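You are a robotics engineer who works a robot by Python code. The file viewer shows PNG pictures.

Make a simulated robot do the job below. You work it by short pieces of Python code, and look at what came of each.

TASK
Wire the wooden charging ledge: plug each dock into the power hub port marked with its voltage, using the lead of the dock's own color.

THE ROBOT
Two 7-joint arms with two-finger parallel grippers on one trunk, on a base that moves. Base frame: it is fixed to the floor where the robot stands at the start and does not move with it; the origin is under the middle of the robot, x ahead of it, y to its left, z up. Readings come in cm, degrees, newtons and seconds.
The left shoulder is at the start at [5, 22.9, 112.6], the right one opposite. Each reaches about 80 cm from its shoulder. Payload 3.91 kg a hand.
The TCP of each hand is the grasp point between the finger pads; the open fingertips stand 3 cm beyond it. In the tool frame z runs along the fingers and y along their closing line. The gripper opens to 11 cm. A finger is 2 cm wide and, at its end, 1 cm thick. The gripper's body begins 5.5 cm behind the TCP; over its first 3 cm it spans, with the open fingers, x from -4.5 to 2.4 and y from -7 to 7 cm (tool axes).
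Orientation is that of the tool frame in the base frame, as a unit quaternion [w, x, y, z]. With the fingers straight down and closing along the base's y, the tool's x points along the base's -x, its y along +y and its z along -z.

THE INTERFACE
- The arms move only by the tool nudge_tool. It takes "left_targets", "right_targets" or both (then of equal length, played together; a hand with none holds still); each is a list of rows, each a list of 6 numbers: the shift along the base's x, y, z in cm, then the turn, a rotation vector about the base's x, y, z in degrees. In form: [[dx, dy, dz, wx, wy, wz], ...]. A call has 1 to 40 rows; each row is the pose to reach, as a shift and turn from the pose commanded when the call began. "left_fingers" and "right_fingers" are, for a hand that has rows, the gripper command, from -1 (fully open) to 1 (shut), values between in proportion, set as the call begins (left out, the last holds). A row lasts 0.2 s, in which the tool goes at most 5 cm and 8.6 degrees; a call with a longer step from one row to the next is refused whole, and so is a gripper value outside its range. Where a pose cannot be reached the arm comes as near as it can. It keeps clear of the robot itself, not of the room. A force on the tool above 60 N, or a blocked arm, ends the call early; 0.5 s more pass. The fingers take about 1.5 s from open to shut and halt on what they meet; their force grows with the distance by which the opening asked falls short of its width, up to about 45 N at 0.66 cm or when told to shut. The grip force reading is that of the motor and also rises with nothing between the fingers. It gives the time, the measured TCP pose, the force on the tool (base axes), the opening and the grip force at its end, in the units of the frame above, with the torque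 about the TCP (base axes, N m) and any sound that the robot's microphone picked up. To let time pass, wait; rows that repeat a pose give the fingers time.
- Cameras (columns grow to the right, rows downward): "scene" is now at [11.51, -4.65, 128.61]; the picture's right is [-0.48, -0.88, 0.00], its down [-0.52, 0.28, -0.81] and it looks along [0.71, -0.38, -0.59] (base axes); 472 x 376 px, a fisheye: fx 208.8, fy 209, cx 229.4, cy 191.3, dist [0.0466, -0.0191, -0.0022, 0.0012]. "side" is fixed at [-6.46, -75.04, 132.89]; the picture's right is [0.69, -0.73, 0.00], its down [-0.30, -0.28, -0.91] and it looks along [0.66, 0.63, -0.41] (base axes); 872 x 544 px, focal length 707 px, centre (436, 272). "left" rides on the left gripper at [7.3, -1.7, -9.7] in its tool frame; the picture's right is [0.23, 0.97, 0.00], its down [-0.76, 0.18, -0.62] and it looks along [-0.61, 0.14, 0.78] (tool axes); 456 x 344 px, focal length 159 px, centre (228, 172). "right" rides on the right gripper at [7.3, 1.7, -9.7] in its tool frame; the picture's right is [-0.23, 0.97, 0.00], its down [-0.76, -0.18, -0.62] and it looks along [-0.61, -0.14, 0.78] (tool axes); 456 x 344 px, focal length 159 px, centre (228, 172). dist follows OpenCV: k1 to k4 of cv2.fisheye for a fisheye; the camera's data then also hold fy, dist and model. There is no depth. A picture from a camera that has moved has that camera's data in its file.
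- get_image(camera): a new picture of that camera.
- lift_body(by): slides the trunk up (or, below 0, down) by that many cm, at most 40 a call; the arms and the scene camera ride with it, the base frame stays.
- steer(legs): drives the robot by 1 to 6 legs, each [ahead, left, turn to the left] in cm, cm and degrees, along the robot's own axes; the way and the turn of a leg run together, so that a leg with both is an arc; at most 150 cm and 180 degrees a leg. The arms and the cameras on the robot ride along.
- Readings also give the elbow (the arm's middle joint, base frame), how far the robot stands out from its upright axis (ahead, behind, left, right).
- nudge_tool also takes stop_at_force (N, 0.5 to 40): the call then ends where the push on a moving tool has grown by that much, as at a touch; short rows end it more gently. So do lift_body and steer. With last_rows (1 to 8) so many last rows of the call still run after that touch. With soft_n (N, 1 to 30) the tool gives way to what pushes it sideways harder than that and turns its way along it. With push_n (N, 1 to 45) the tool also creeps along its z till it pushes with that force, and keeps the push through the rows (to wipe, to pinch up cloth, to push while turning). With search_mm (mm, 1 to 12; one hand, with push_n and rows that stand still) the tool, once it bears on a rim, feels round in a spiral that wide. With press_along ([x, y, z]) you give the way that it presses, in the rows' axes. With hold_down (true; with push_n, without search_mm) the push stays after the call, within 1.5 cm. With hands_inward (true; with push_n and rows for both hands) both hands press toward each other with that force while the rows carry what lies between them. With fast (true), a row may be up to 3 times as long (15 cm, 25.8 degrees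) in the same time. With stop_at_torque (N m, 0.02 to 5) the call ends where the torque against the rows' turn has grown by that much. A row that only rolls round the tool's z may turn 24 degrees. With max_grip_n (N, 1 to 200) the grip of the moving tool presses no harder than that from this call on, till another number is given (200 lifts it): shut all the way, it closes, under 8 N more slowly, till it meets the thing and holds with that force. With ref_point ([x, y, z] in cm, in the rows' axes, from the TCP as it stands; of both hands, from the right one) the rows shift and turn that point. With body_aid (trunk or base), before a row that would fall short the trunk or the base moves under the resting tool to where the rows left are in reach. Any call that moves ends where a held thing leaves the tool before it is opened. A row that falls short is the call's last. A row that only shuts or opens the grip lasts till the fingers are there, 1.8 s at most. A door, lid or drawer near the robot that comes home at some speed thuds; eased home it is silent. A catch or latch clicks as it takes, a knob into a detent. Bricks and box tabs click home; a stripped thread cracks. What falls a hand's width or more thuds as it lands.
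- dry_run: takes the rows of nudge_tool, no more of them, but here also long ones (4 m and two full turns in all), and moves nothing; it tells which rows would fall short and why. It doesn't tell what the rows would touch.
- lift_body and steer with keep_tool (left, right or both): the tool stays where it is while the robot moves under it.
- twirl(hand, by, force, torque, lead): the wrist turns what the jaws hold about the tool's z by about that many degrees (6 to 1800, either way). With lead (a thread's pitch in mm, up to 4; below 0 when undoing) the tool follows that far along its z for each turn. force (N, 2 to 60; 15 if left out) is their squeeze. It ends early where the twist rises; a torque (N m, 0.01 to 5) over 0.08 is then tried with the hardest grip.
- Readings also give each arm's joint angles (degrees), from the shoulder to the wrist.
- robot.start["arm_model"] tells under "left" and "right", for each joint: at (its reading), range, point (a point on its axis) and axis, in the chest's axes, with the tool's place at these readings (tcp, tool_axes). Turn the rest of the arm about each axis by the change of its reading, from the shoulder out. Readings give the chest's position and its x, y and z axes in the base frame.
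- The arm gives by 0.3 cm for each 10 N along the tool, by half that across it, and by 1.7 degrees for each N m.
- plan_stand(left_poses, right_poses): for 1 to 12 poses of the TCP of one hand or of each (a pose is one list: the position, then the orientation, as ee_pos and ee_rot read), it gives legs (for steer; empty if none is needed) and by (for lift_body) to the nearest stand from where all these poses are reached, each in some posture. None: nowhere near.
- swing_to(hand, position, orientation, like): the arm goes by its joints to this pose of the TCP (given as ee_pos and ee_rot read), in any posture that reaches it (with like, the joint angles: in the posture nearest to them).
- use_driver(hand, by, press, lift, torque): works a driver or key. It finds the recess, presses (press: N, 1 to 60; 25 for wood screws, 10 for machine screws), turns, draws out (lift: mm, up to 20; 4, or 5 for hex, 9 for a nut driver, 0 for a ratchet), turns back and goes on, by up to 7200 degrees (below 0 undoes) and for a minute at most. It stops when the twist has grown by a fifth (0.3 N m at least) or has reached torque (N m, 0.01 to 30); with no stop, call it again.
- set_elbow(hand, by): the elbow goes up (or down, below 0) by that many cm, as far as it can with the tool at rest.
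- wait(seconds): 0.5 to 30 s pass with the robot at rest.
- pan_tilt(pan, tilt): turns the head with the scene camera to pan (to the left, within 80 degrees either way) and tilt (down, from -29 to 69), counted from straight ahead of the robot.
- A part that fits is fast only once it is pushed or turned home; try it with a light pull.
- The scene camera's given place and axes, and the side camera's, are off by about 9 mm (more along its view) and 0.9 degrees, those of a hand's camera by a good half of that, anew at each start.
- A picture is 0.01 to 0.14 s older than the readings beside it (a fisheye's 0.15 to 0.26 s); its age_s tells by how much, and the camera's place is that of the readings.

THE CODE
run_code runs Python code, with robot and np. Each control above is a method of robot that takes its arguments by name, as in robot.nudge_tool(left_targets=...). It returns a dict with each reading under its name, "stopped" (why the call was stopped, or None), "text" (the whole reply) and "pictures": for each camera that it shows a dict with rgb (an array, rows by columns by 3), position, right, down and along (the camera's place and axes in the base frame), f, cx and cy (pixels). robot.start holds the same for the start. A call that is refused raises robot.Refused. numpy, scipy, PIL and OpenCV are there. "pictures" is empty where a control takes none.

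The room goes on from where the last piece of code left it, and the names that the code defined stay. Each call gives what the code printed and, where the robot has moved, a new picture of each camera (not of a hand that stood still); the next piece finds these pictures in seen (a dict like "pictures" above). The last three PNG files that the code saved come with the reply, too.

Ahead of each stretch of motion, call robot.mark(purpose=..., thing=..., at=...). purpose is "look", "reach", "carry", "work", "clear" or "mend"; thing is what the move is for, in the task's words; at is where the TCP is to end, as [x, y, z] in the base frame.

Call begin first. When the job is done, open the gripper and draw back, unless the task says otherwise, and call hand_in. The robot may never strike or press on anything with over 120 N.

Request:
begin()

```text
The code runs in /workdir/runs/start0.
time_s: 0.0
left_ee_pos: [41.71, -1.51, 116.59]
left_ee_rot: [0.001, 0.0, 1.0, 0.0]
left_wrist_force: [0.7, -0.7, -0.1]
left_wrist_torque: [-0.03, 0.0, 0.03]
left_finger_gap: 11.02
left_finger_force: 0.1
left_joint angles: [117.4, 8.9, -83.5, 78.8, -64.8, 104.8, -105.1]
left_elbow: [32.34, 25.87, 127.05]
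right_ee_pos: [24.82, -33.58, 123.76]
right_ee_rot: [-0.002, 0.001, 1.0, 0.0]
right_wrist_force: [0.5, -0.6, 0.2]
right_wrist_torque: [-0.03, 0.0, 0.01]
right_finger_gap: 11.0
right_finger_force: 0.1
right_joint angles: [15.7, 122.7, 27.6, 111.7, -39.8, 112.3, -144.0]
right_elbow: [2.14, -48.34, 129.8]
trunk travel left (down, up): [-34.6, 15.7]
robot x, y, heading: [0.11, -0.23, -0.2]
stands out: [46.2, 29.5, 31.8, 55.9]
chest position: [-0.0, -0.15, 112.5]
chest axes: [[1.0, 0.0, 0.0], [0.0, 1.0, 0.0], [0.0, 0.0, 1.0]]
head pan, tilt: [-28.5, 36.4]
at 0 s; pictures: scene, right, left, side
```

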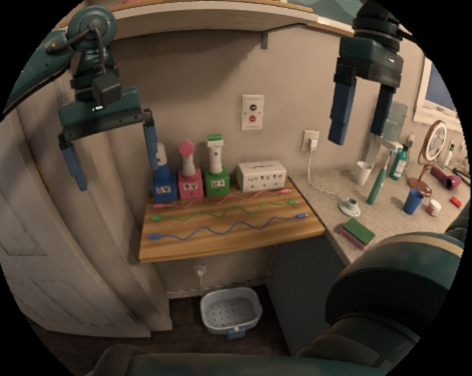

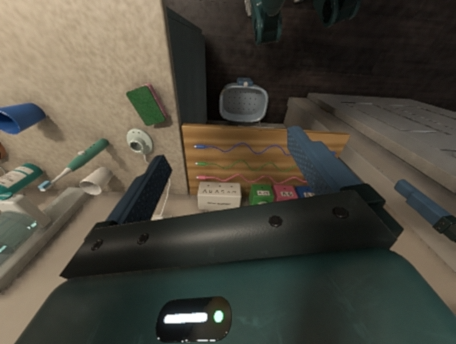

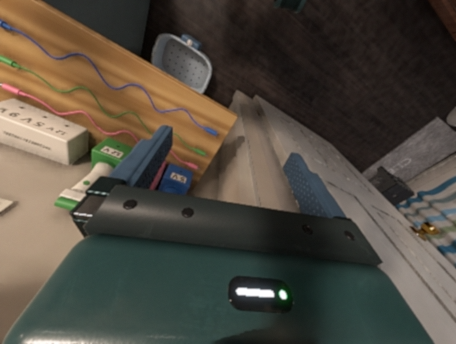

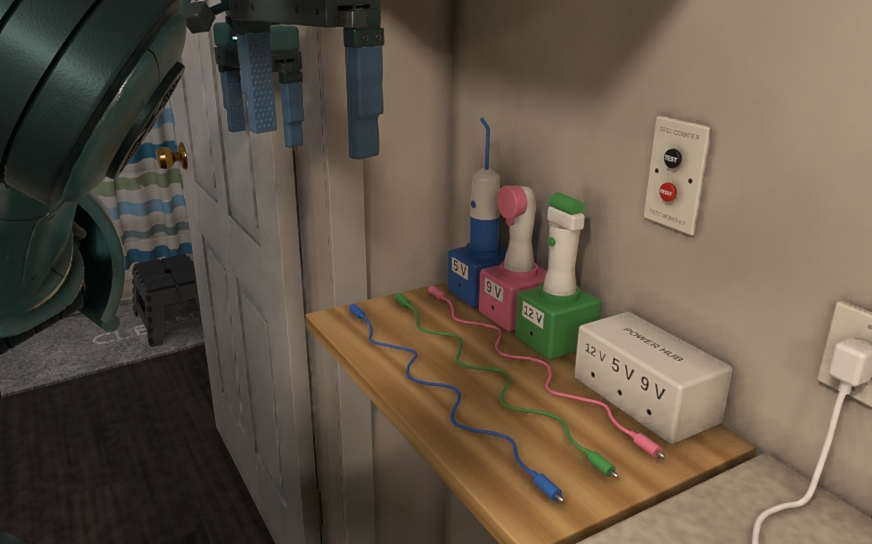

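```python
import numpy as np, cv2
from PIL import Image
S=robot.start
print(S.keys())
for k,p in S['pictures'].items():
    print(k,{a:(b if a!='rgb' else b.shape) for a,b in p.items()})
print(S['arm_model'])
def save(rgb,name,box=None,sc=3):
    im=rgb if box is None else rgb[box[1]:box[3],box[0]:box[2]]
    im=cv2.resize(im,None,fx=sc,fy=sc,interpolation=cv2.INTER_CUBIC)
    Image.fromarray(im).save(name)
P0=S['pictures']
save(P0['side']['rgb'],'a.png',(290,100,790,544),3)
save(P0['scene']['rgb'],'b.png',(130,120,340,280),7)
save(P0['right']['rgb'],'c.png',(170,110,360,220),7)
```

```text
dict_keys(['stopped', 'text', 'time_s', 'left_ee_pos', 'left_ee_rot', 'left_wrist_force', 'left_wrist_torque', 'left_finger_gap', 'left_finger_force', 'left_joint angles', 'left_elbow', 'right_ee_pos', 'right_ee_rot', 'right_wrist_force', 'right_wrist_torque', 'right_finger_gap', 'right_finger_force', 'right_joint angles', 'right_elbow', 'trunk travel left (down, up)', 'robot x, y, heading', 'stands out', 'chest position', 'chest axes', 'head pan, tilt', 'pictures', 'arm_model'])
scene {'position': array([ 11.51,  -4.65, 128.61]), 'right': array([-0.4769, -0.879 ,  0.    ]), 'down': array([-0.521 ,  0.2827, -0.8054]), 'along': array([ 0.7079, -0.3841, -0.5928]), 'f': 208.8, 'cx': 229.4, 'cy': 191.3, 'fy': 209.0, 'dist': array([ 0.0466, -0.0191, -0.0022,  0.0012]), 'model': 'fisheye', 'age_s': 0.205, 'rgb': (376, 472, 3)}
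right {'position': array([ 17.39, -31.81, 133.39]), 'right': array([ 0.2272,  0.9739, -0.0016]), 'down': array([ 0.7632, -0.1769,  0.6214]), 'along': array([ 0.6048, -0.1424, -0.7836]), 'f': 159.1, 'cx': 228.0, 'cy': 172.0, 'age_s': 0.041, 'rgb': (344, 456, 3)}
left {'position': array([ 34.35,  -3.24, 126.12]), 'right': array([-0.2281,  0.9737, -0.001 ]), 'down': array([0.7612, 0.1789, 0.6233]), 'along': array([ 0.6071,  0.1413, -0.7819]), 'f': 159.1, 'cx': 228.0, 'cy': 172.0, 'age_s': 0.035, 'rgb': (344, 456, 3)}
side {'position': array([ -6.46, -75.04, 132.89]), 'right': array([ 0.6885, -0.7253,  0.    ]), 'down': array([-0.2952, -0.2802, -0.9134]), 'along': array([ 0.6625,  0.6288, -0.407 ]), 'f': 707.2, 'cx': 436.0, 'cy': 272.0, 'age_s': 0.014, 'rgb': (544, 872, 3)}
{'left': {'at': [117.4, 8.93, -83.47, 78.81, -64.76, 104.84, -105.1], 'range': [[-66.0, 170.0], [-23.0, 147.0], [-147.0, 147.0], [2.0, 144.0], [-164.0, 164.0], [-115.0, 115.0], [-172.0, 172.0]], 'point': [[5.0, 16.46, 0.0], [5.0, 22.9, 0.0], [13.16, 24.34, 4.23], [32.36, 25.75, 14.44], [36.48, 17.48, 17.73], [41.64, -1.55, 22.97], [41.64, -1.55, 17.47]], 'axis': [[0.0, -1.0, 0.0], [-0.4602, 0.0, 0.8878], [-0.8771, -0.1552, -0.4546], [0.4728, -0.1123, -0.874], [-0.2531, 0.9327, -0.2568], [0.9651, 0.262, 0.0005], [-0.0007, 0.0006, 1.0]], 'slides': [False, False, False, False, False, False, False], 'tcp': [41.65, -1.56, 3.97], 'tool_axes': [[-1.0, -0.0016, -0.0007], [-0.0016, 1.0, -0.0006], [0.0007, -0.0006, -1.0]]}, 'right': {'at': [15.68, 122.73, 27.63, 111.72, -39.77, 112.31, -143.99], 'range': [[-66.0, 170.0], [-23.0, 147.0], [-147.0, 147.0], [2.0, 144.0], [-164.0, 164.0], [-115.0, 115.0], [-172.0, 172.0]], 'point': [[5.0, -16.46, 0.0], [5.0, -22.9, 0.0], [3.64, -30.72, 4.84], [1.97, -48.48, 17.37], [9.43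, -44.63, 22.43], [24.71, -33.52, 30.15], [24.7, -33.53, 24.65]], 'axis': [[0.0, -1.0, 0.0], [-0.9628, 0.0, -0.2702], [-0.1461, -0.8412, 0.5206], [-0.6479, 0.4791, 0.5922], [0.7486, 0.5443, 0.3786], [-0.5882, 0.8088, 0.0002], [-0.001, -0.0004, -1.0]], 'slides': [False, False, False, False, False, False, False], 'tcp': [24.69, -33.53, 11.15], 'tool_axes': [[-1.0, -0.0002, 0.001], [-0.0002, 1.0, -0.0004], [-0.001, -0.0004, -1.0]]}}
at 0 s; pictures: a.png, b.png, c.png
```

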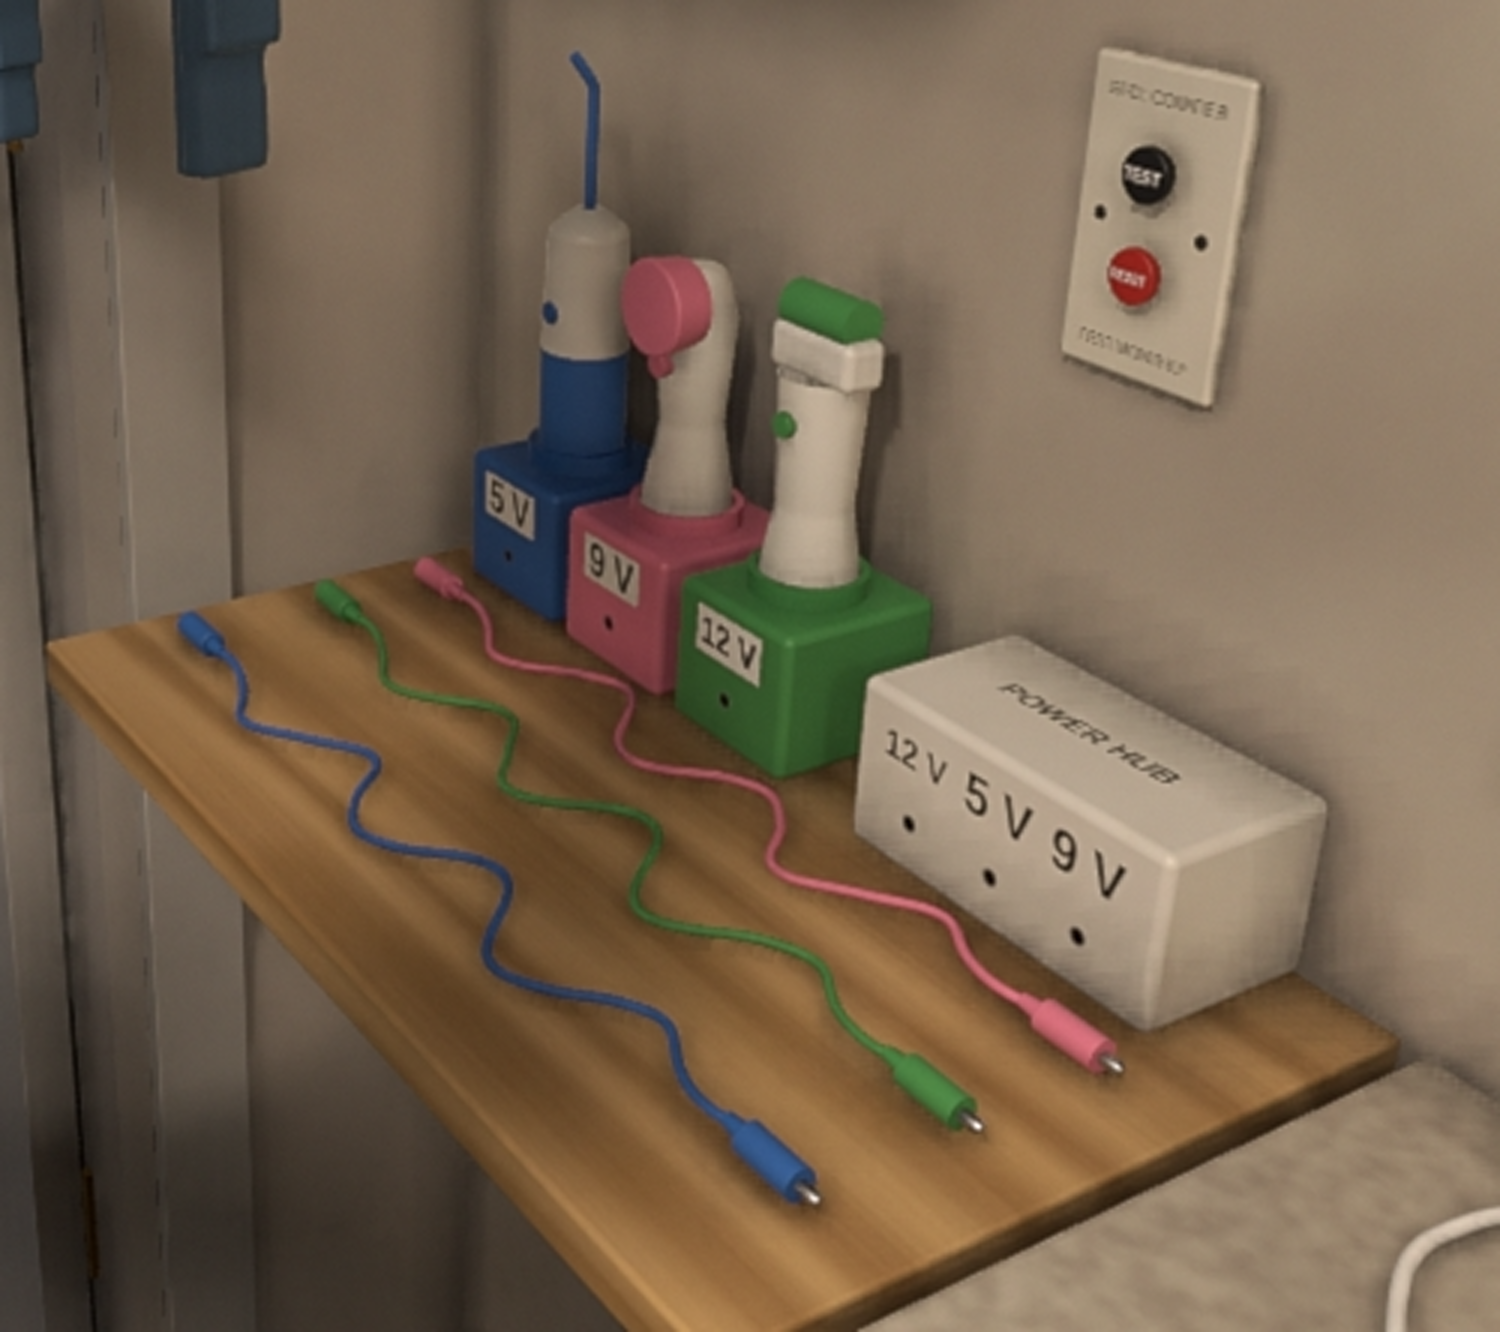

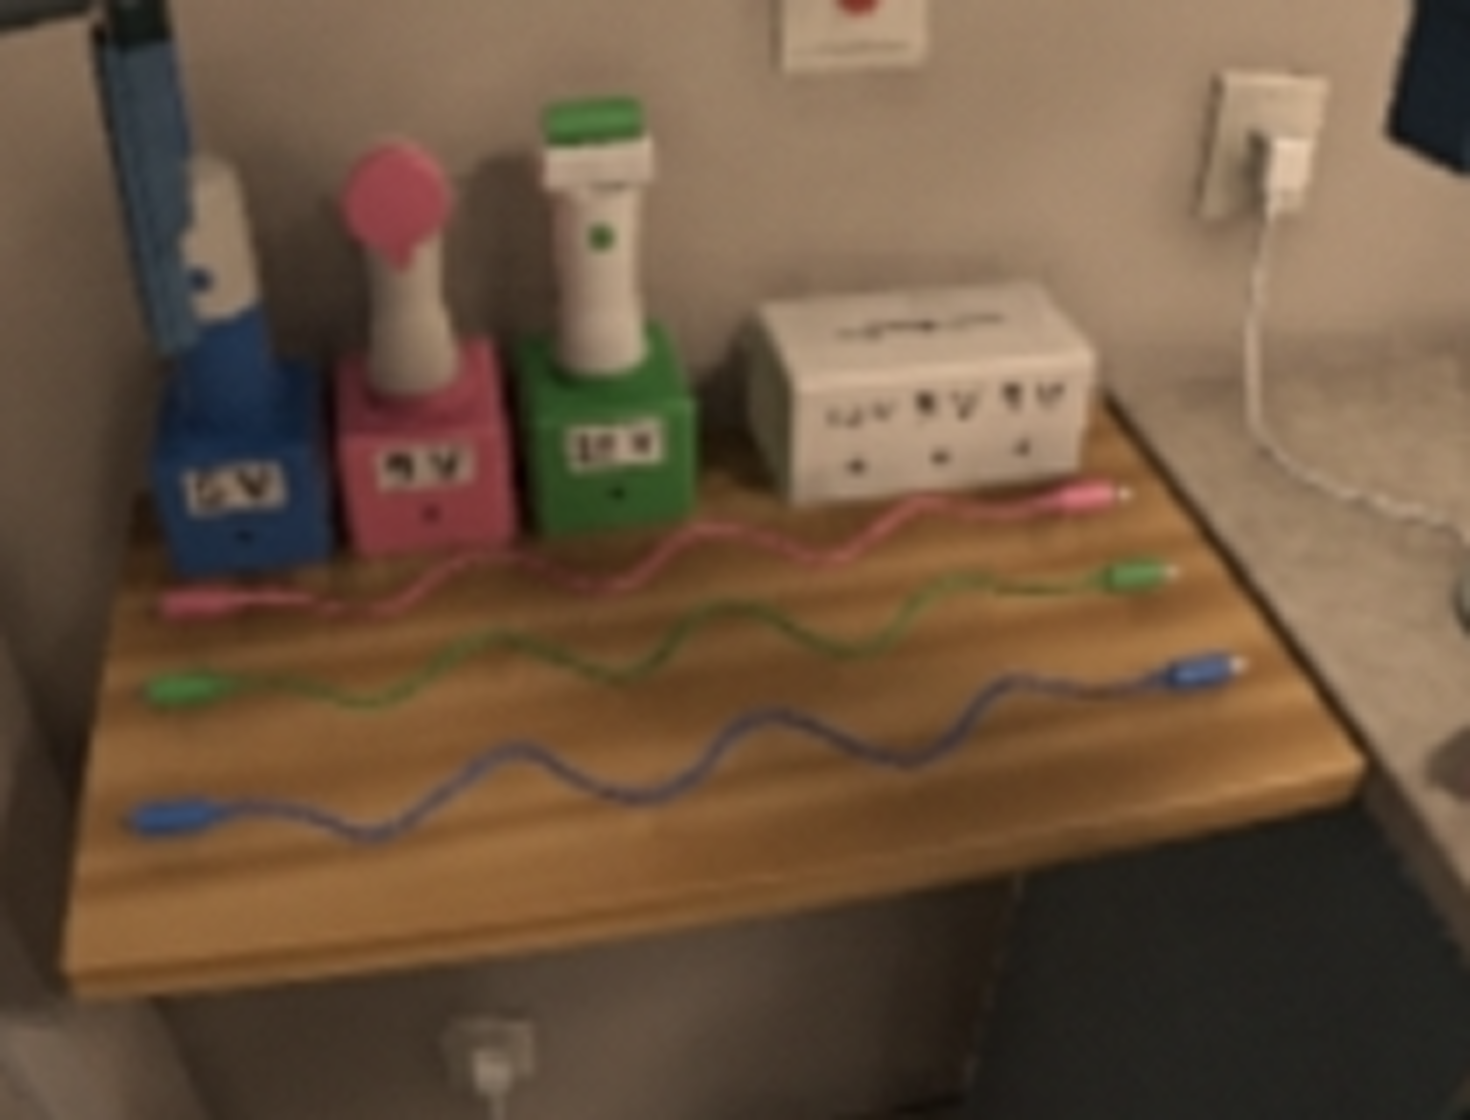

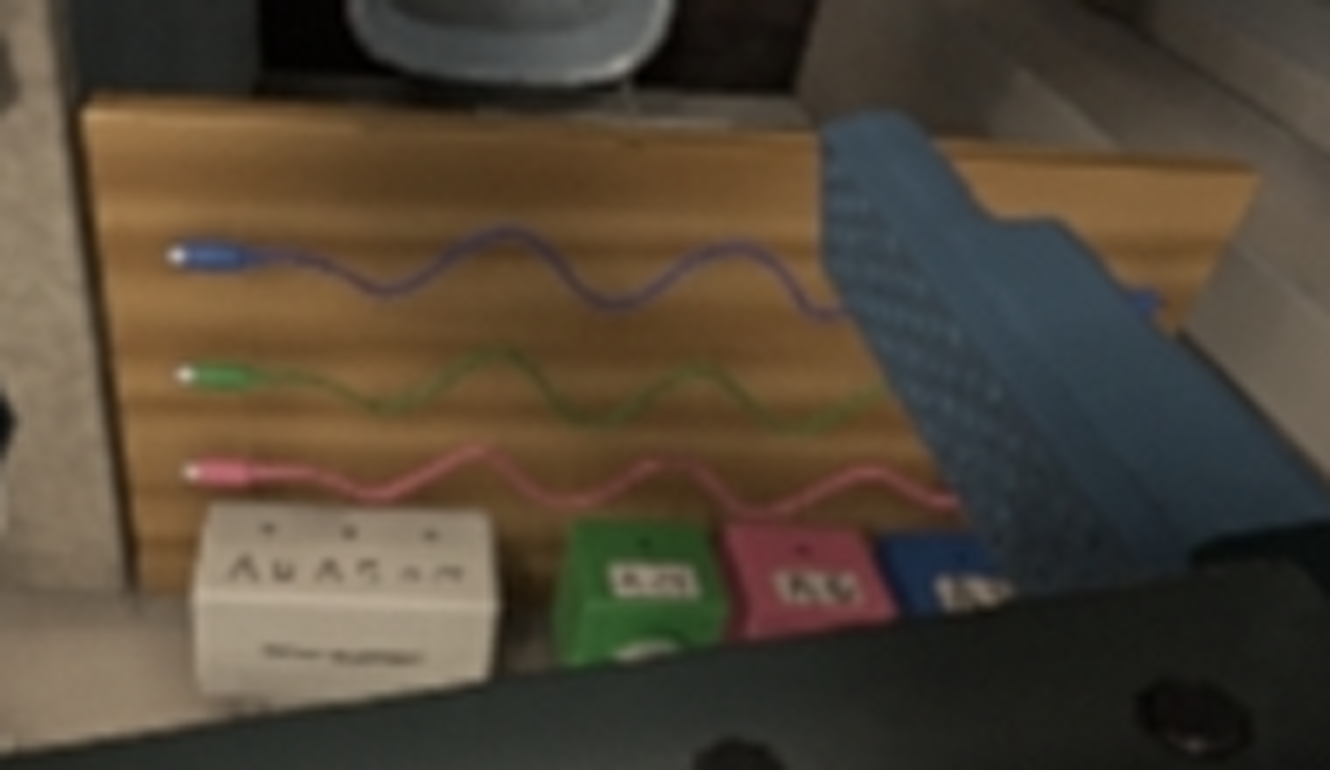

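```python
def ray(p,u,v):
    x=(u-p['cx'])/p['f']; y=(v-p['cy'])/p.get('fy',p['f'])
    if p.get('model')=='fisheye':
        td=np.hypot(x,y); k=p['dist']; t=td
        for _ in range(20):
            t=td/(1+k[0]*t**2+k[1]*t**4+k[2]*t**6+k[3]*t**8)
        d=np.array([np.sin(t)*x/td,np.sin(t)*y/td,np.cos(t)])
    else:
        d=np.array([x,y,1.]); d/=np.linalg.norm(d)
    return np.array(p['position'],float), d[0]*np.array(p['right'])+d[1]*np.array(p['down'])+d[2]*np.array(p['along'])
def proj(p,X):
    d=np.array(X,float)-p['position']
    c=np.array([d@p['right'],d@p['down'],d@p['along']])
    if p.get('model')=='fisheye':
        r=np.hypot(c[0],c[1]); t=np.arctan2(r,c[2]); k=p['dist']
        td=t*(1+k[0]*t**2+k[1]*t**4+k[2]*t**6+k[3]*t**8)
        return np.array([p['cx']+p['f']*td*c[0]/r,p['cy']+p['fy']*td*c[1]/r])
    return np.array([p['cx']+p['f']*c[0]/c[2],p['cy']+p['f']*c[1]/c[2]])
def tri(obs):
    A=np.zeros((3,3));b=np.zeros(3)
    for p,u,v in obs:
        o,d=ray(p,u,v); M=np.eye(3)-np.outer(d,d); A+=M;b+=M@o
    X=np.linalg.solve(A,b)
    return X,[np.round(proj(p,X)-[u,v],1) for p,u,v in obs]
def onz(p,u,v,z):
    o,d=ray(p,u,v); return o+d*(z-o[2])/d[2]
sd=lambda x,y:(P0['side'],290+(x+.5)/3-.5,100+(y+.5)/3-.5)
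sc=lambda x,y:(P0['scene'],130+(x+.5)/7-.5,120+(y+.5)/7-.5)
rt=lambda x,y:(P0['right'],170+(x+.5)/7-.5,110+(y+.5)/7-.5)
F={'h12':[sd(908,823),sc(855,465),rt(430,535)],
'h5':[sd(989,877),sc(940,456),rt(348,531)],
'h9':[sd(1077,936),sc(1022,447),rt(268,527)],
'dg':[sd(724,700),sc(617,492),rt(644,543)],
'dp':[sd(608,622),sc(431,513),rt(802,550)],
'db':[sd(508,555),sc(244,536),rt(962,556)],
'bR':[sd(768,1160),sc(1200,669),rt(215,256)],
'gR':[sd(932,1090),sc(1135,576),rt(220,376)],
'pR':[sd(1070,1034),sc(1087,496),rt(225,472)],
'bL':[sd(198,631),sc(170,818)],
'gL':[sd(335,598),sc(182,690)],
'pL':[sd(434,574),sc(196,603)],
'cornerFL':[sd(48,645),sc(63,967),rt(1260,172)],
'cornerFR':[sc(1362,760),rt(83,108)],
'cornerBR':[sd(1398,1040),sc(1103,392),rt(140,592)],
}
for k,o in F.items():
    X,r=tri(o); print(k,X.round(2),r)
save(P0['left']['rgb'],'c.png',(0,0,260,230),5)
save(P0['scene']['rgb'],'b.png',None,3)
save(P0['right']['rgb'],'a.png',None,3)
```

```text
h12 [ 58.89 -39.56  87.99] [array([ 6. , -2.6]), array([ 1.4, -0.1]), array([ 2. , -1.6])]
h5 [ 57.64 -43.87  87.96] [array([ 6.1, -2.2]), array([ 1.5, -0.3]), array([ 2.2, -1.5])]
h9 [ 56.4  -48.13  87.93] [array([ 5.9, -1.9]), array([ 1.4, -0.4]), array([ 2.2, -1.5])]
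dg [ 62.17 -28.18  88.  ] [array([ 5.6, -3.2]), array([1.2, 0.4]), array([ 1.7, -1.5])]
dp [ 64.59 -19.67  88.08] [array([ 5.5, -3.6]), array([1.1, 0.7]), array([ 1.6, -1.5])]
db [ 67.05 -11.09  88.08] [array([ 4.9, -4. ]), array([0.7, 1. ]), array([ 1.2, -1.5])]
bR [ 40.55 -45.97  86.29] [array([ 7. , -1.9]), array([ 1.6, -0.1]), array([ 2.3, -1.4])]
gR [ 47.17 -47.95  86.25] [array([ 6.4, -1.4]), array([ 1.5, -0.6]), array([ 2.3, -1.6])]
pR [ 53.11 -49.84  86.4 ] [array([ 6.3, -2.6]), array([ 1.1, -0.4]), array([ 1.8, -1.7])]
bL [52.31 -3.74 86.6 ] [array([ 2.7, -3.8]), array([0.6, 2.4])]
gL [59.33 -5.9  86.6 ] [array([ 2.3, -3.7]), array([0.5, 2.1])]
pL [64.49 -7.79 86.79] [array([ 2.1, -3.8]), array([0.5, 2.1])]
cornerFL [47.88  1.76 85.43] [array([ 5.5, -3.2]), array([1.2, 2.5]), array([ 1.7, -0.8])]
cornerFR [ 34.28 -51.48  82.6 ] [array([1. , 0.9]), array([0.7, 1.2])]
cornerBR [ 61.19 -58.1   85.93] [array([ 5.5, -2. ]), array([ 0.8, -0.9]), array([ 1.7, -1.9])]
at 0 s; pictures: c.png, b.png, a.png
```

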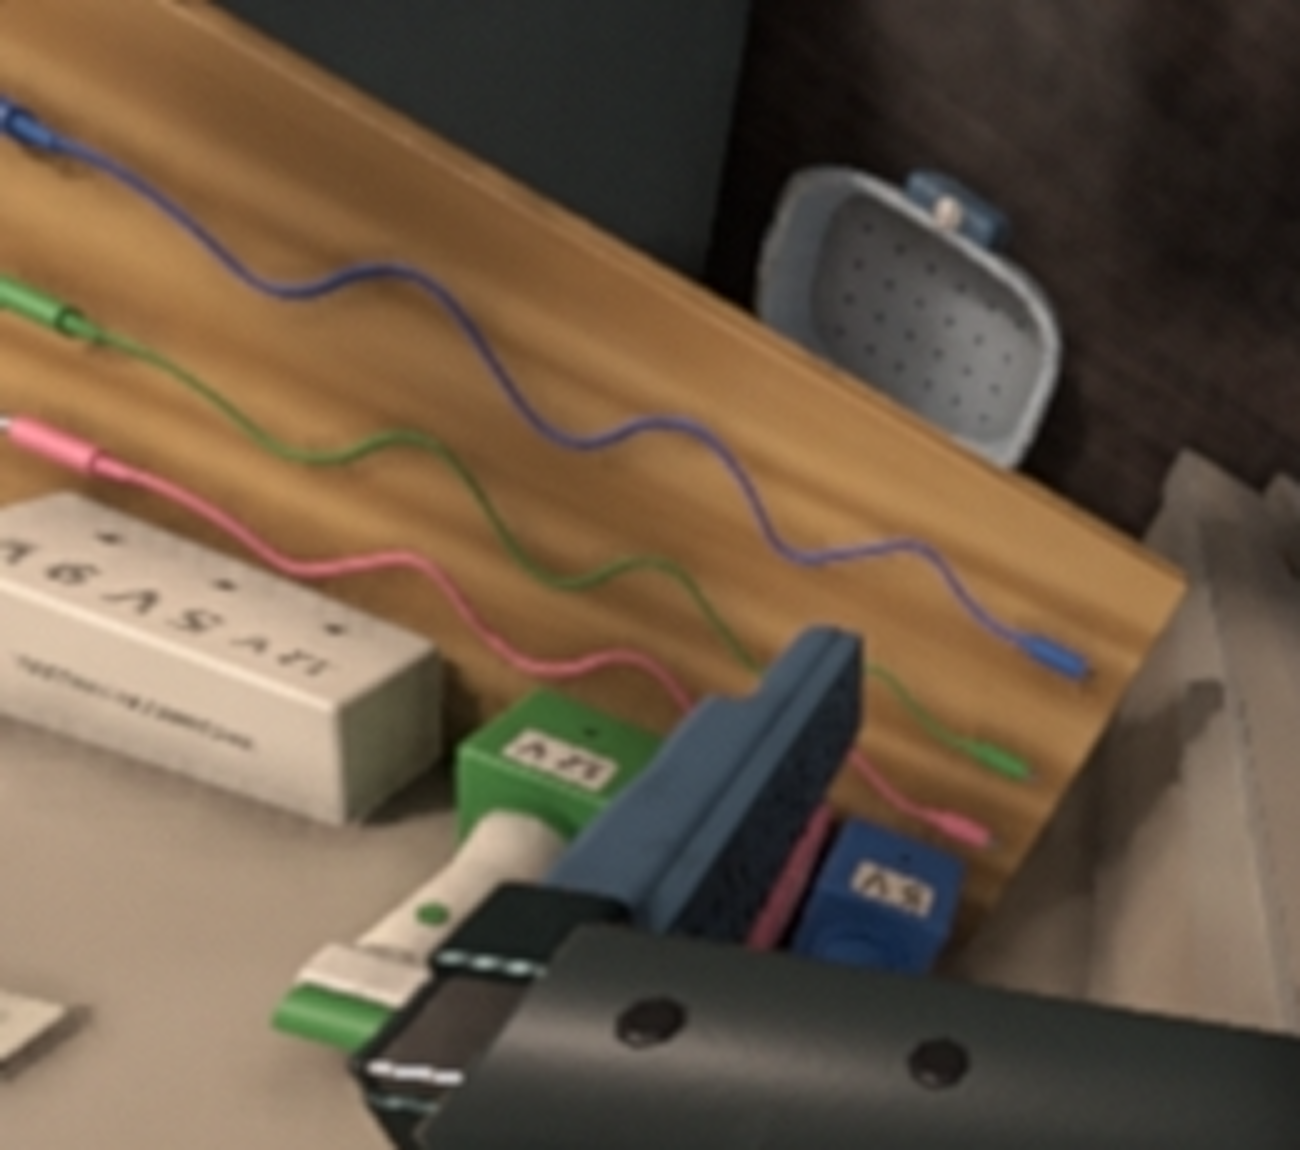

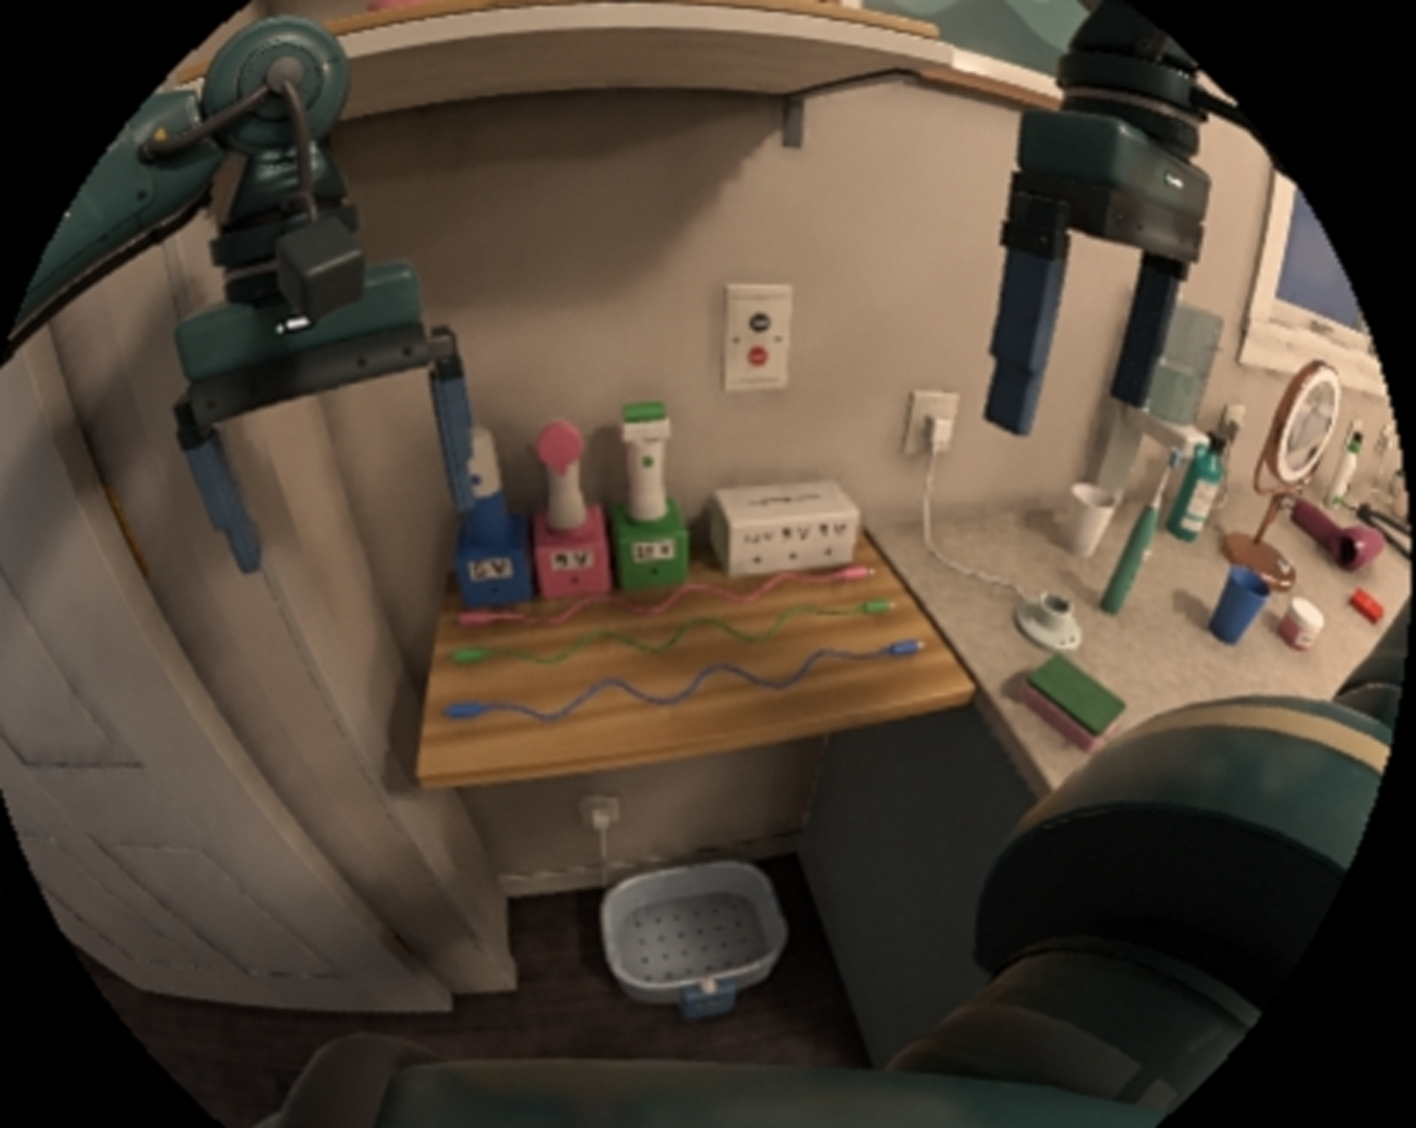

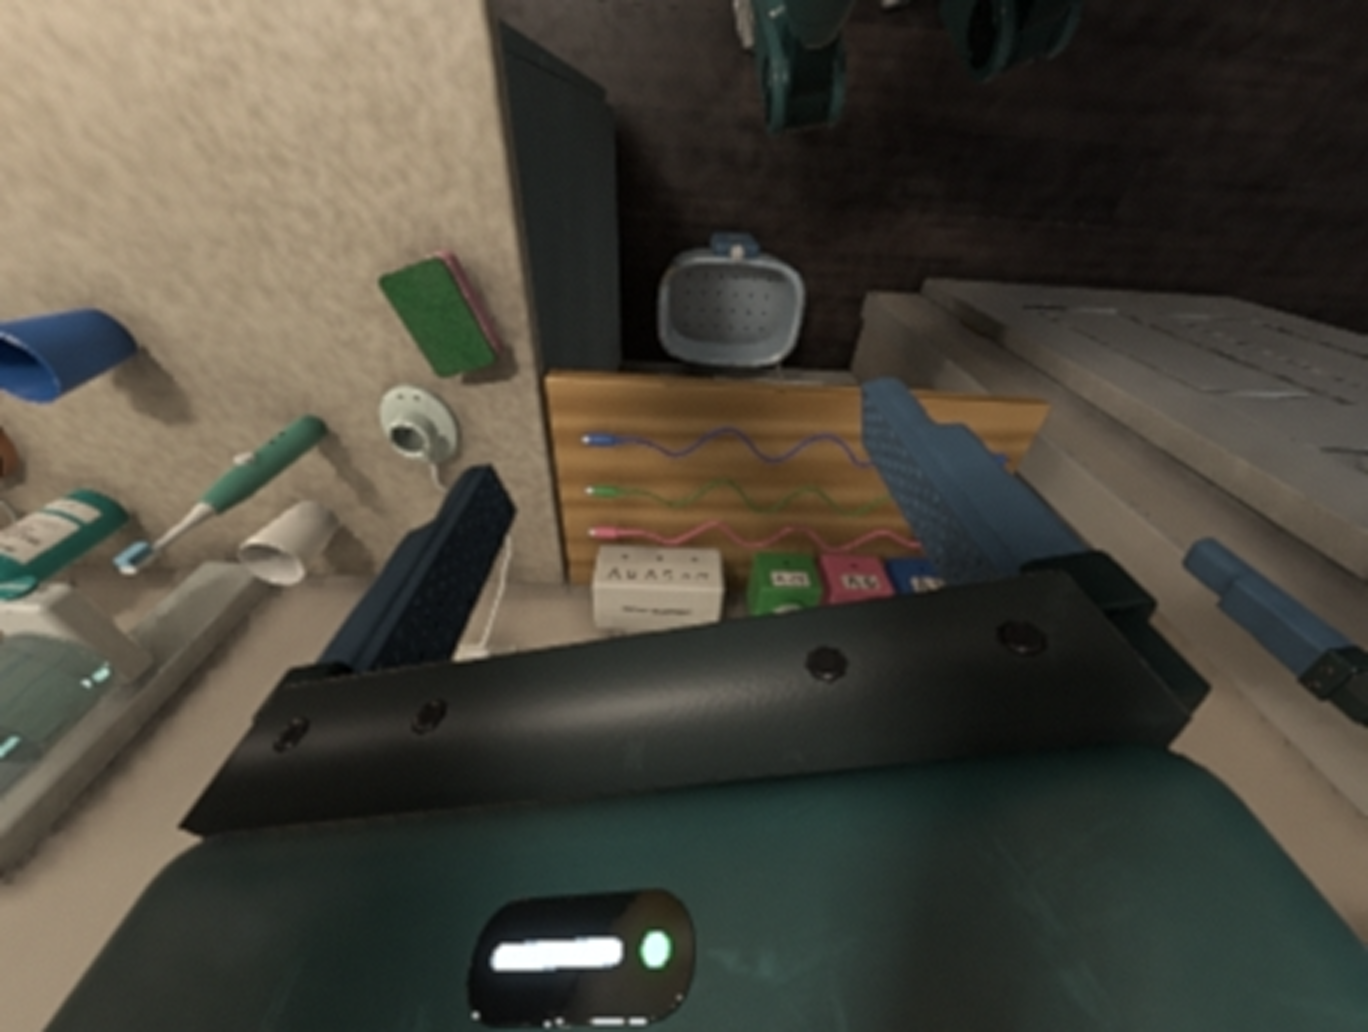

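```python
def avg(cam,n=6):
    ims=[]
    for i in range(n):
        r=robot.get_image(camera=cam); p=r['pictures'][cam]; ims.append(p['rgb'].astype(float))
    p=dict(p); p['rgb']=np.clip(np.mean(ims,0)+.5,0,255).astype(np.uint8); return p
A0={c:avg(c) for c in ['side','scene','left','right']}
def grid(p,name,box,sc,step=10,marks=None,gam=1.0):
    im=p['rgb'][box[1]:box[3],box[0]:box[2]]
    if gam!=1: im=(255*(im/255.)**gam).astype(np.uint8)
    im=cv2.resize(im,None,fx=sc,fy=sc,interpolation=cv2.INTER_CUBIC).copy()
    H,W=im.shape[:2]
    for x in range((box[0]//step+1)*step,box[2],step):
        X=int((x-box[0]+.5)*sc); cv2.line(im,(X,0),(X,8),(255,255,0),1); cv2.putText(im,str(x),(X-12,22),0,.4,(255,255,0),1)
    for y in range((box[1]//step+1)*step,box[3],step):
        Y=int((y-box[1]+.5)*sc); cv2.line(im,(0,Y),(8,Y),(255,255,0),1); cv2.putText(im,str(y),(10,Y+4),0,.4,(255,255,0),1)
    for m in (marks if marks is not None else []):
        X=int((m[0]-box[0]+.5)*sc);Y=int((m[1]-box[1]+.5)*sc); cv2.drawMarker(im,(X,Y),(0,255,255),cv2.MARKER_CROSS,9,1)
    Image.fromarray(im).save(name)
grid(A0['side'],'a.png',(170,0,410,180),6,gam=.7)
grid(A0['side'],'b.png',(330,230,570,370),6,gam=.8)
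grid(A0['side'],'c.png',(510,350,700,520),7,gam=.9)
s3=lambda x,y:(P0['scene'],(x+.5)/3-.5,(y+.5)/3-.5)
r3=lambda x,y:(P0['right'],(x+.5)/3-.5,(y+.5)/3-.5)
l5=lambda x,y:(P0['left'],(x+.5)/5-.5,(y+.5)/5-.5)
th=np.radians(-16); U=np.array([np.cos(th),np.sin(th),0]); V=np.array([-np.sin(th),np.cos(th),0]); Z=np.array([0,0,1.])
uv=lambda X:np.array([X@U,X@V,X[2]])
for n,o in {'casing':[s3(516,988),r3(868,293),l5(1187,452)],'door':[s3(452,1010),r3(925,281),l5(1280,476)],'door2':[r3(1235,296)]}.items():
    print(n,[uv(onz(*q,0)).round(1) for q in o])
```

```text
casing [array([55.1, 24.5,  0. ]), array([54.5, 23. ,  0. ]), array([52.8, 24.2,  0. ])]
door [array([51.5, 38.1,  0. ]), array([51. , 36.8,  0. ]), array([48.9, 37.7,  0. ])]
door2 [array([ 50.4, 118.7,   0. ])]
at 0 s; pictures: a.png, b.png, c.png
```

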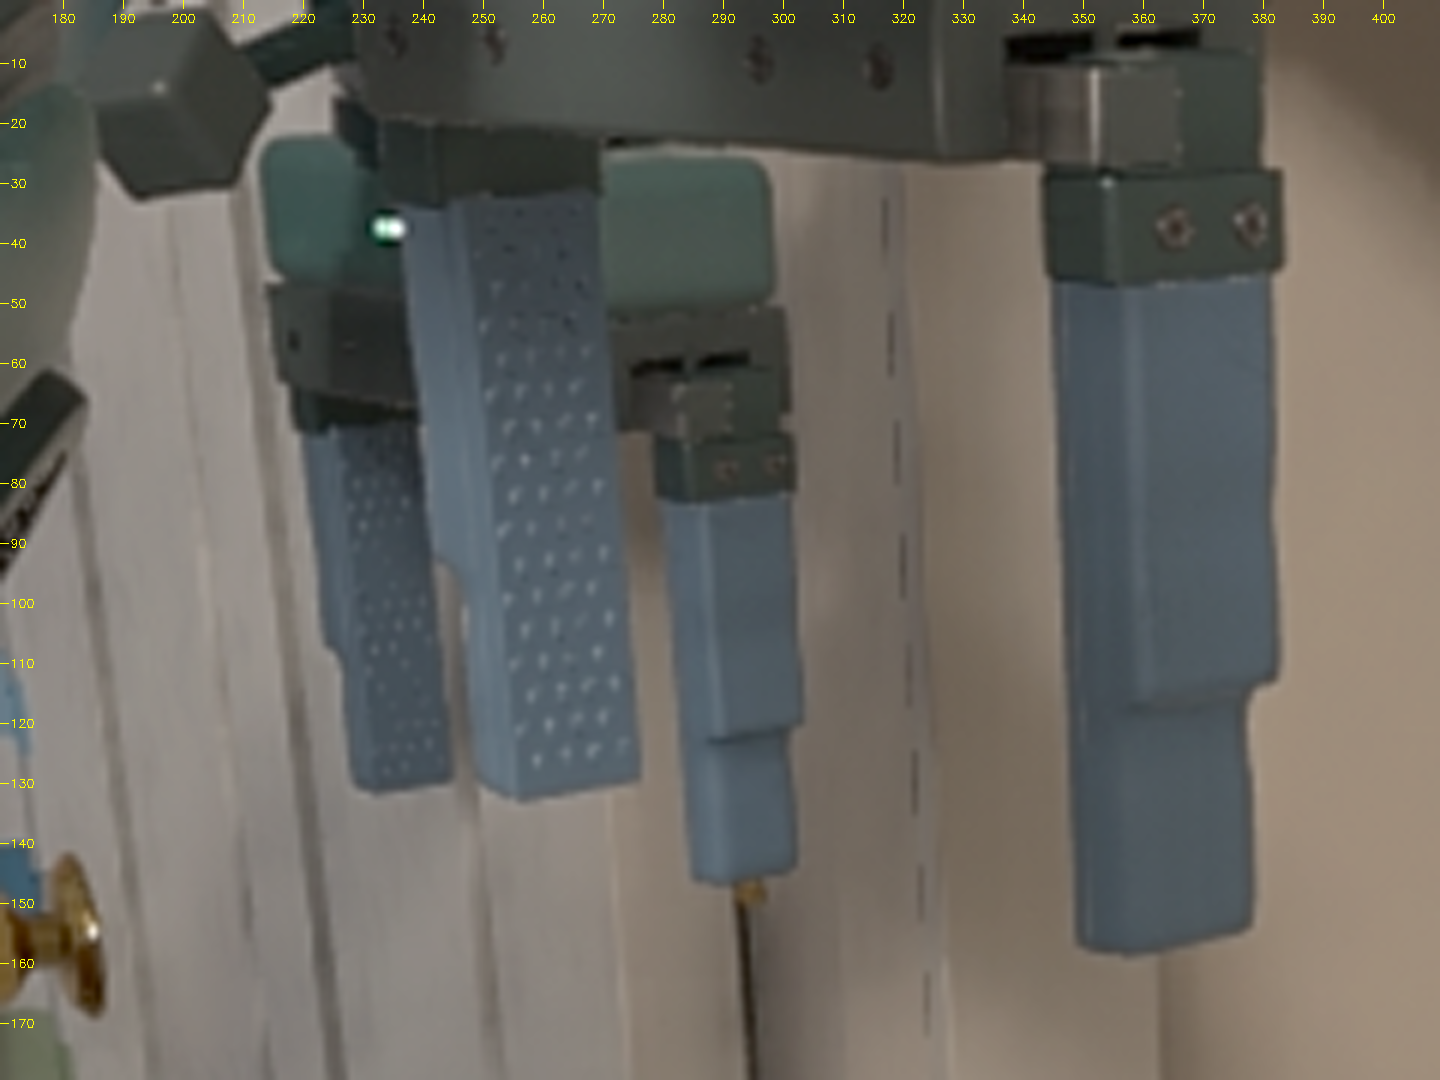

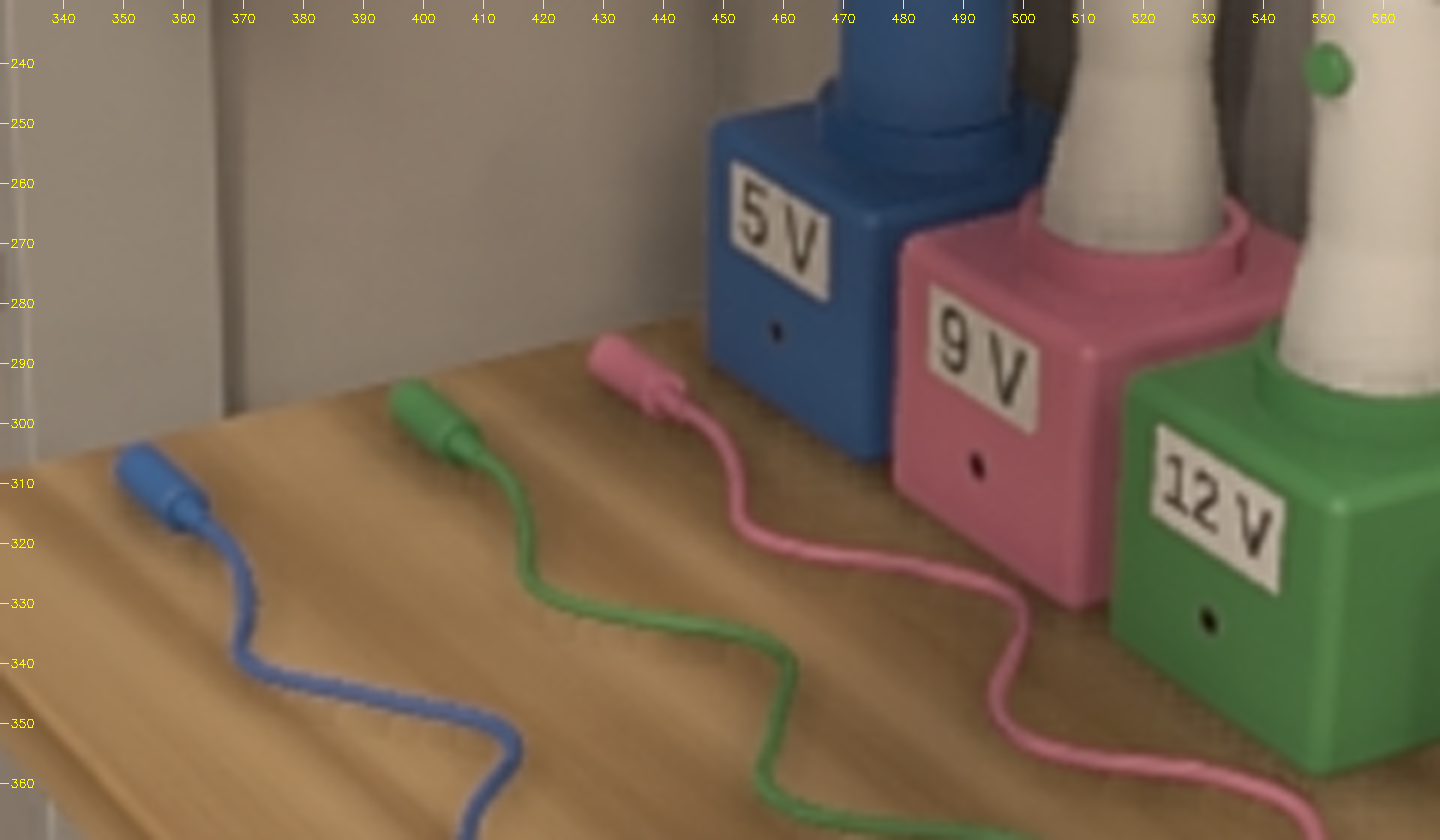

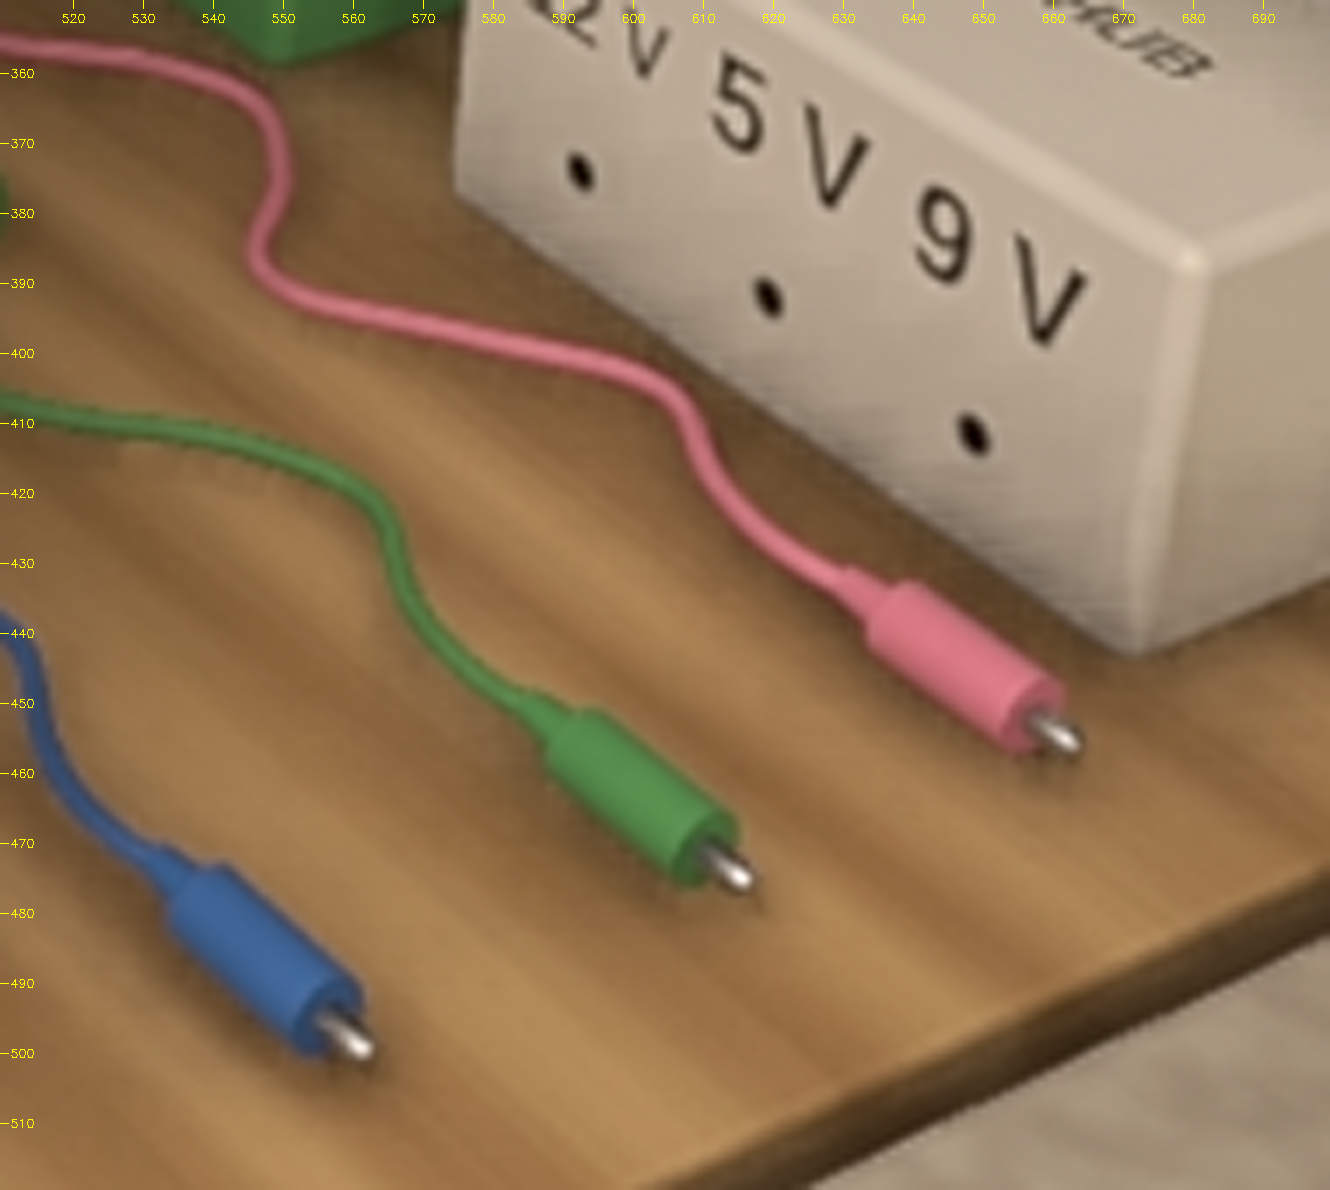

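```python
from scipy.spatial.transform import Rotation as Rot
from scipy.optimize import least_squares
def q2R(q): return Rot.from_quat([q[1],q[2],q[3],q[0]]).as_matrix()
def R2q(R):
    q=Rot.from_matrix(R).as_quat(); return [q[3],q[0],q[1],q[2]]
def blob(p,u,v,r=4,sign=-1):
    g=p['rgb'].astype(float).sum(2)
    x0,y0=int(round(u)),int(round(v))
    ys,xs=np.mgrid[y0-r:y0+r+1,x0-r:x0+r+1]; I=g[ys,xs]
    def f(a):
        dx=xs-a[0];dy=ys-a[1]
        return (a[2]+a[3]*dx+a[4]*dy+a[5]*np.exp(-((a[6]*dx)**2+(a[7]*dy+a[8]*dx)**2))-I).ravel()
    s=least_squares(f,[u,v,np.median(I),0,0,sign*np.ptp(I),2/r,2/r,0])
    return s.x[:2]
ports0={}
for k in ['h12','h5','h9','dg','dp','db']:
    o={}
    for c,q,r in zip(['side','scene','right'],F[k],[5,2,2]):
        o[c]=blob(A0[c],q[1],q[2],r)
    ports0[k]=o
for k,(x,y) in {'h9':(110,538),'h5':(225,584),'h12':(335,629),'dg':(589,732),'db':(906,859)}.items():
    q=l5(x,y); ports0[k]['left']=blob(A0['left'],q[1],q[2],3 if k[0]=='h' else 2)
for k,o in ports0.items(): print(k,{c:v.round(2) for c,v in o.items()}, [np.round(q[1:],1) for q in F[k]])
def toolpts(hand,st,pts):
    R=q2R(st[hand+'_ee_rot']); return [np.array(st[hand+'_ee_pos'])+R@np.array(x) for x in pts]
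pts=[(x,y,3) for x in(-1,1) for y in(-6.5,-5.5,5.5,6.5)]+[(x,y,z) for x in(-4.5,-2.4,2.4) for y in(-6,6) for z in(-5.5,-8.5)]
grid(A0['side'],'a.png',(170,0,410,180),6,gam=.7,marks=[proj(A0['side'],X) for h in('left','right') for X in toolpts(h,S,pts)])
grid(A0['right'],'b.png',(50,100,420,300),4,20,gam=.6,marks=[proj(A0['right'],X) for X in toolpts('right',S,pts)])
grid(A0['scene'],'c.png',(40,0,420,200),4,20,gam=.6,marks=[proj(A0['scene'],X) for h in('left','right') for X in toolpts(h,S,pts)])
```

```text
h12 {'side': array([592.49, 374.12]), 'scene': array([251.91, 186.17]), 'right': array([231.06, 186.09]), 'left': array([ 66.42, 125.41])} [array([592.3, 374. ]), array([251.7, 186. ]), array([231., 186.])]
h5 {'side': array([619.36, 392.07]), 'scene': array([263.82, 184.86]), 'right': array([219.53, 185.77]), 'left': array([ 44.58, 116.59])} [array([619.3, 392. ]), array([263.9, 184.7]), array([219.3, 185.4])]
h9 {'side': array([648.59, 411.65]), 'scene': array([275.68, 183.53]), 'right': array([207.85, 185.11]), 'left': array([ 21.4 , 107.22])} [array([648.7, 411.7]), array([275.6, 183.4]), array([207.9, 184.9])]
dg {'side': array([530.97, 333.02]), 'scene': array([217.72, 189.99]), 'right': array([261.59, 187.24]), 'left': array([117.71, 146.06])} [array([531., 333.]), array([217.7, 189.9]), array([261.6, 187.1])]
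dp {'side': array([492.41, 307.23]), 'scene': array([191.09, 192.89]), 'right': array([284.23, 188.27])} [array([492.3, 307. ]), array([191.1, 192.9]), array([284.1, 188.1])]
db {'side': array([458.96, 284.82]), 'scene': array([164.49, 196.3 ]), 'right': array([306.89, 189.37]), 'left': array([180.5 , 171.24])} [array([459. , 284.7]), array([164.4, 196.1]), array([307., 189.])]
at 0 s; pictures: a.png, b.png, c.png
```

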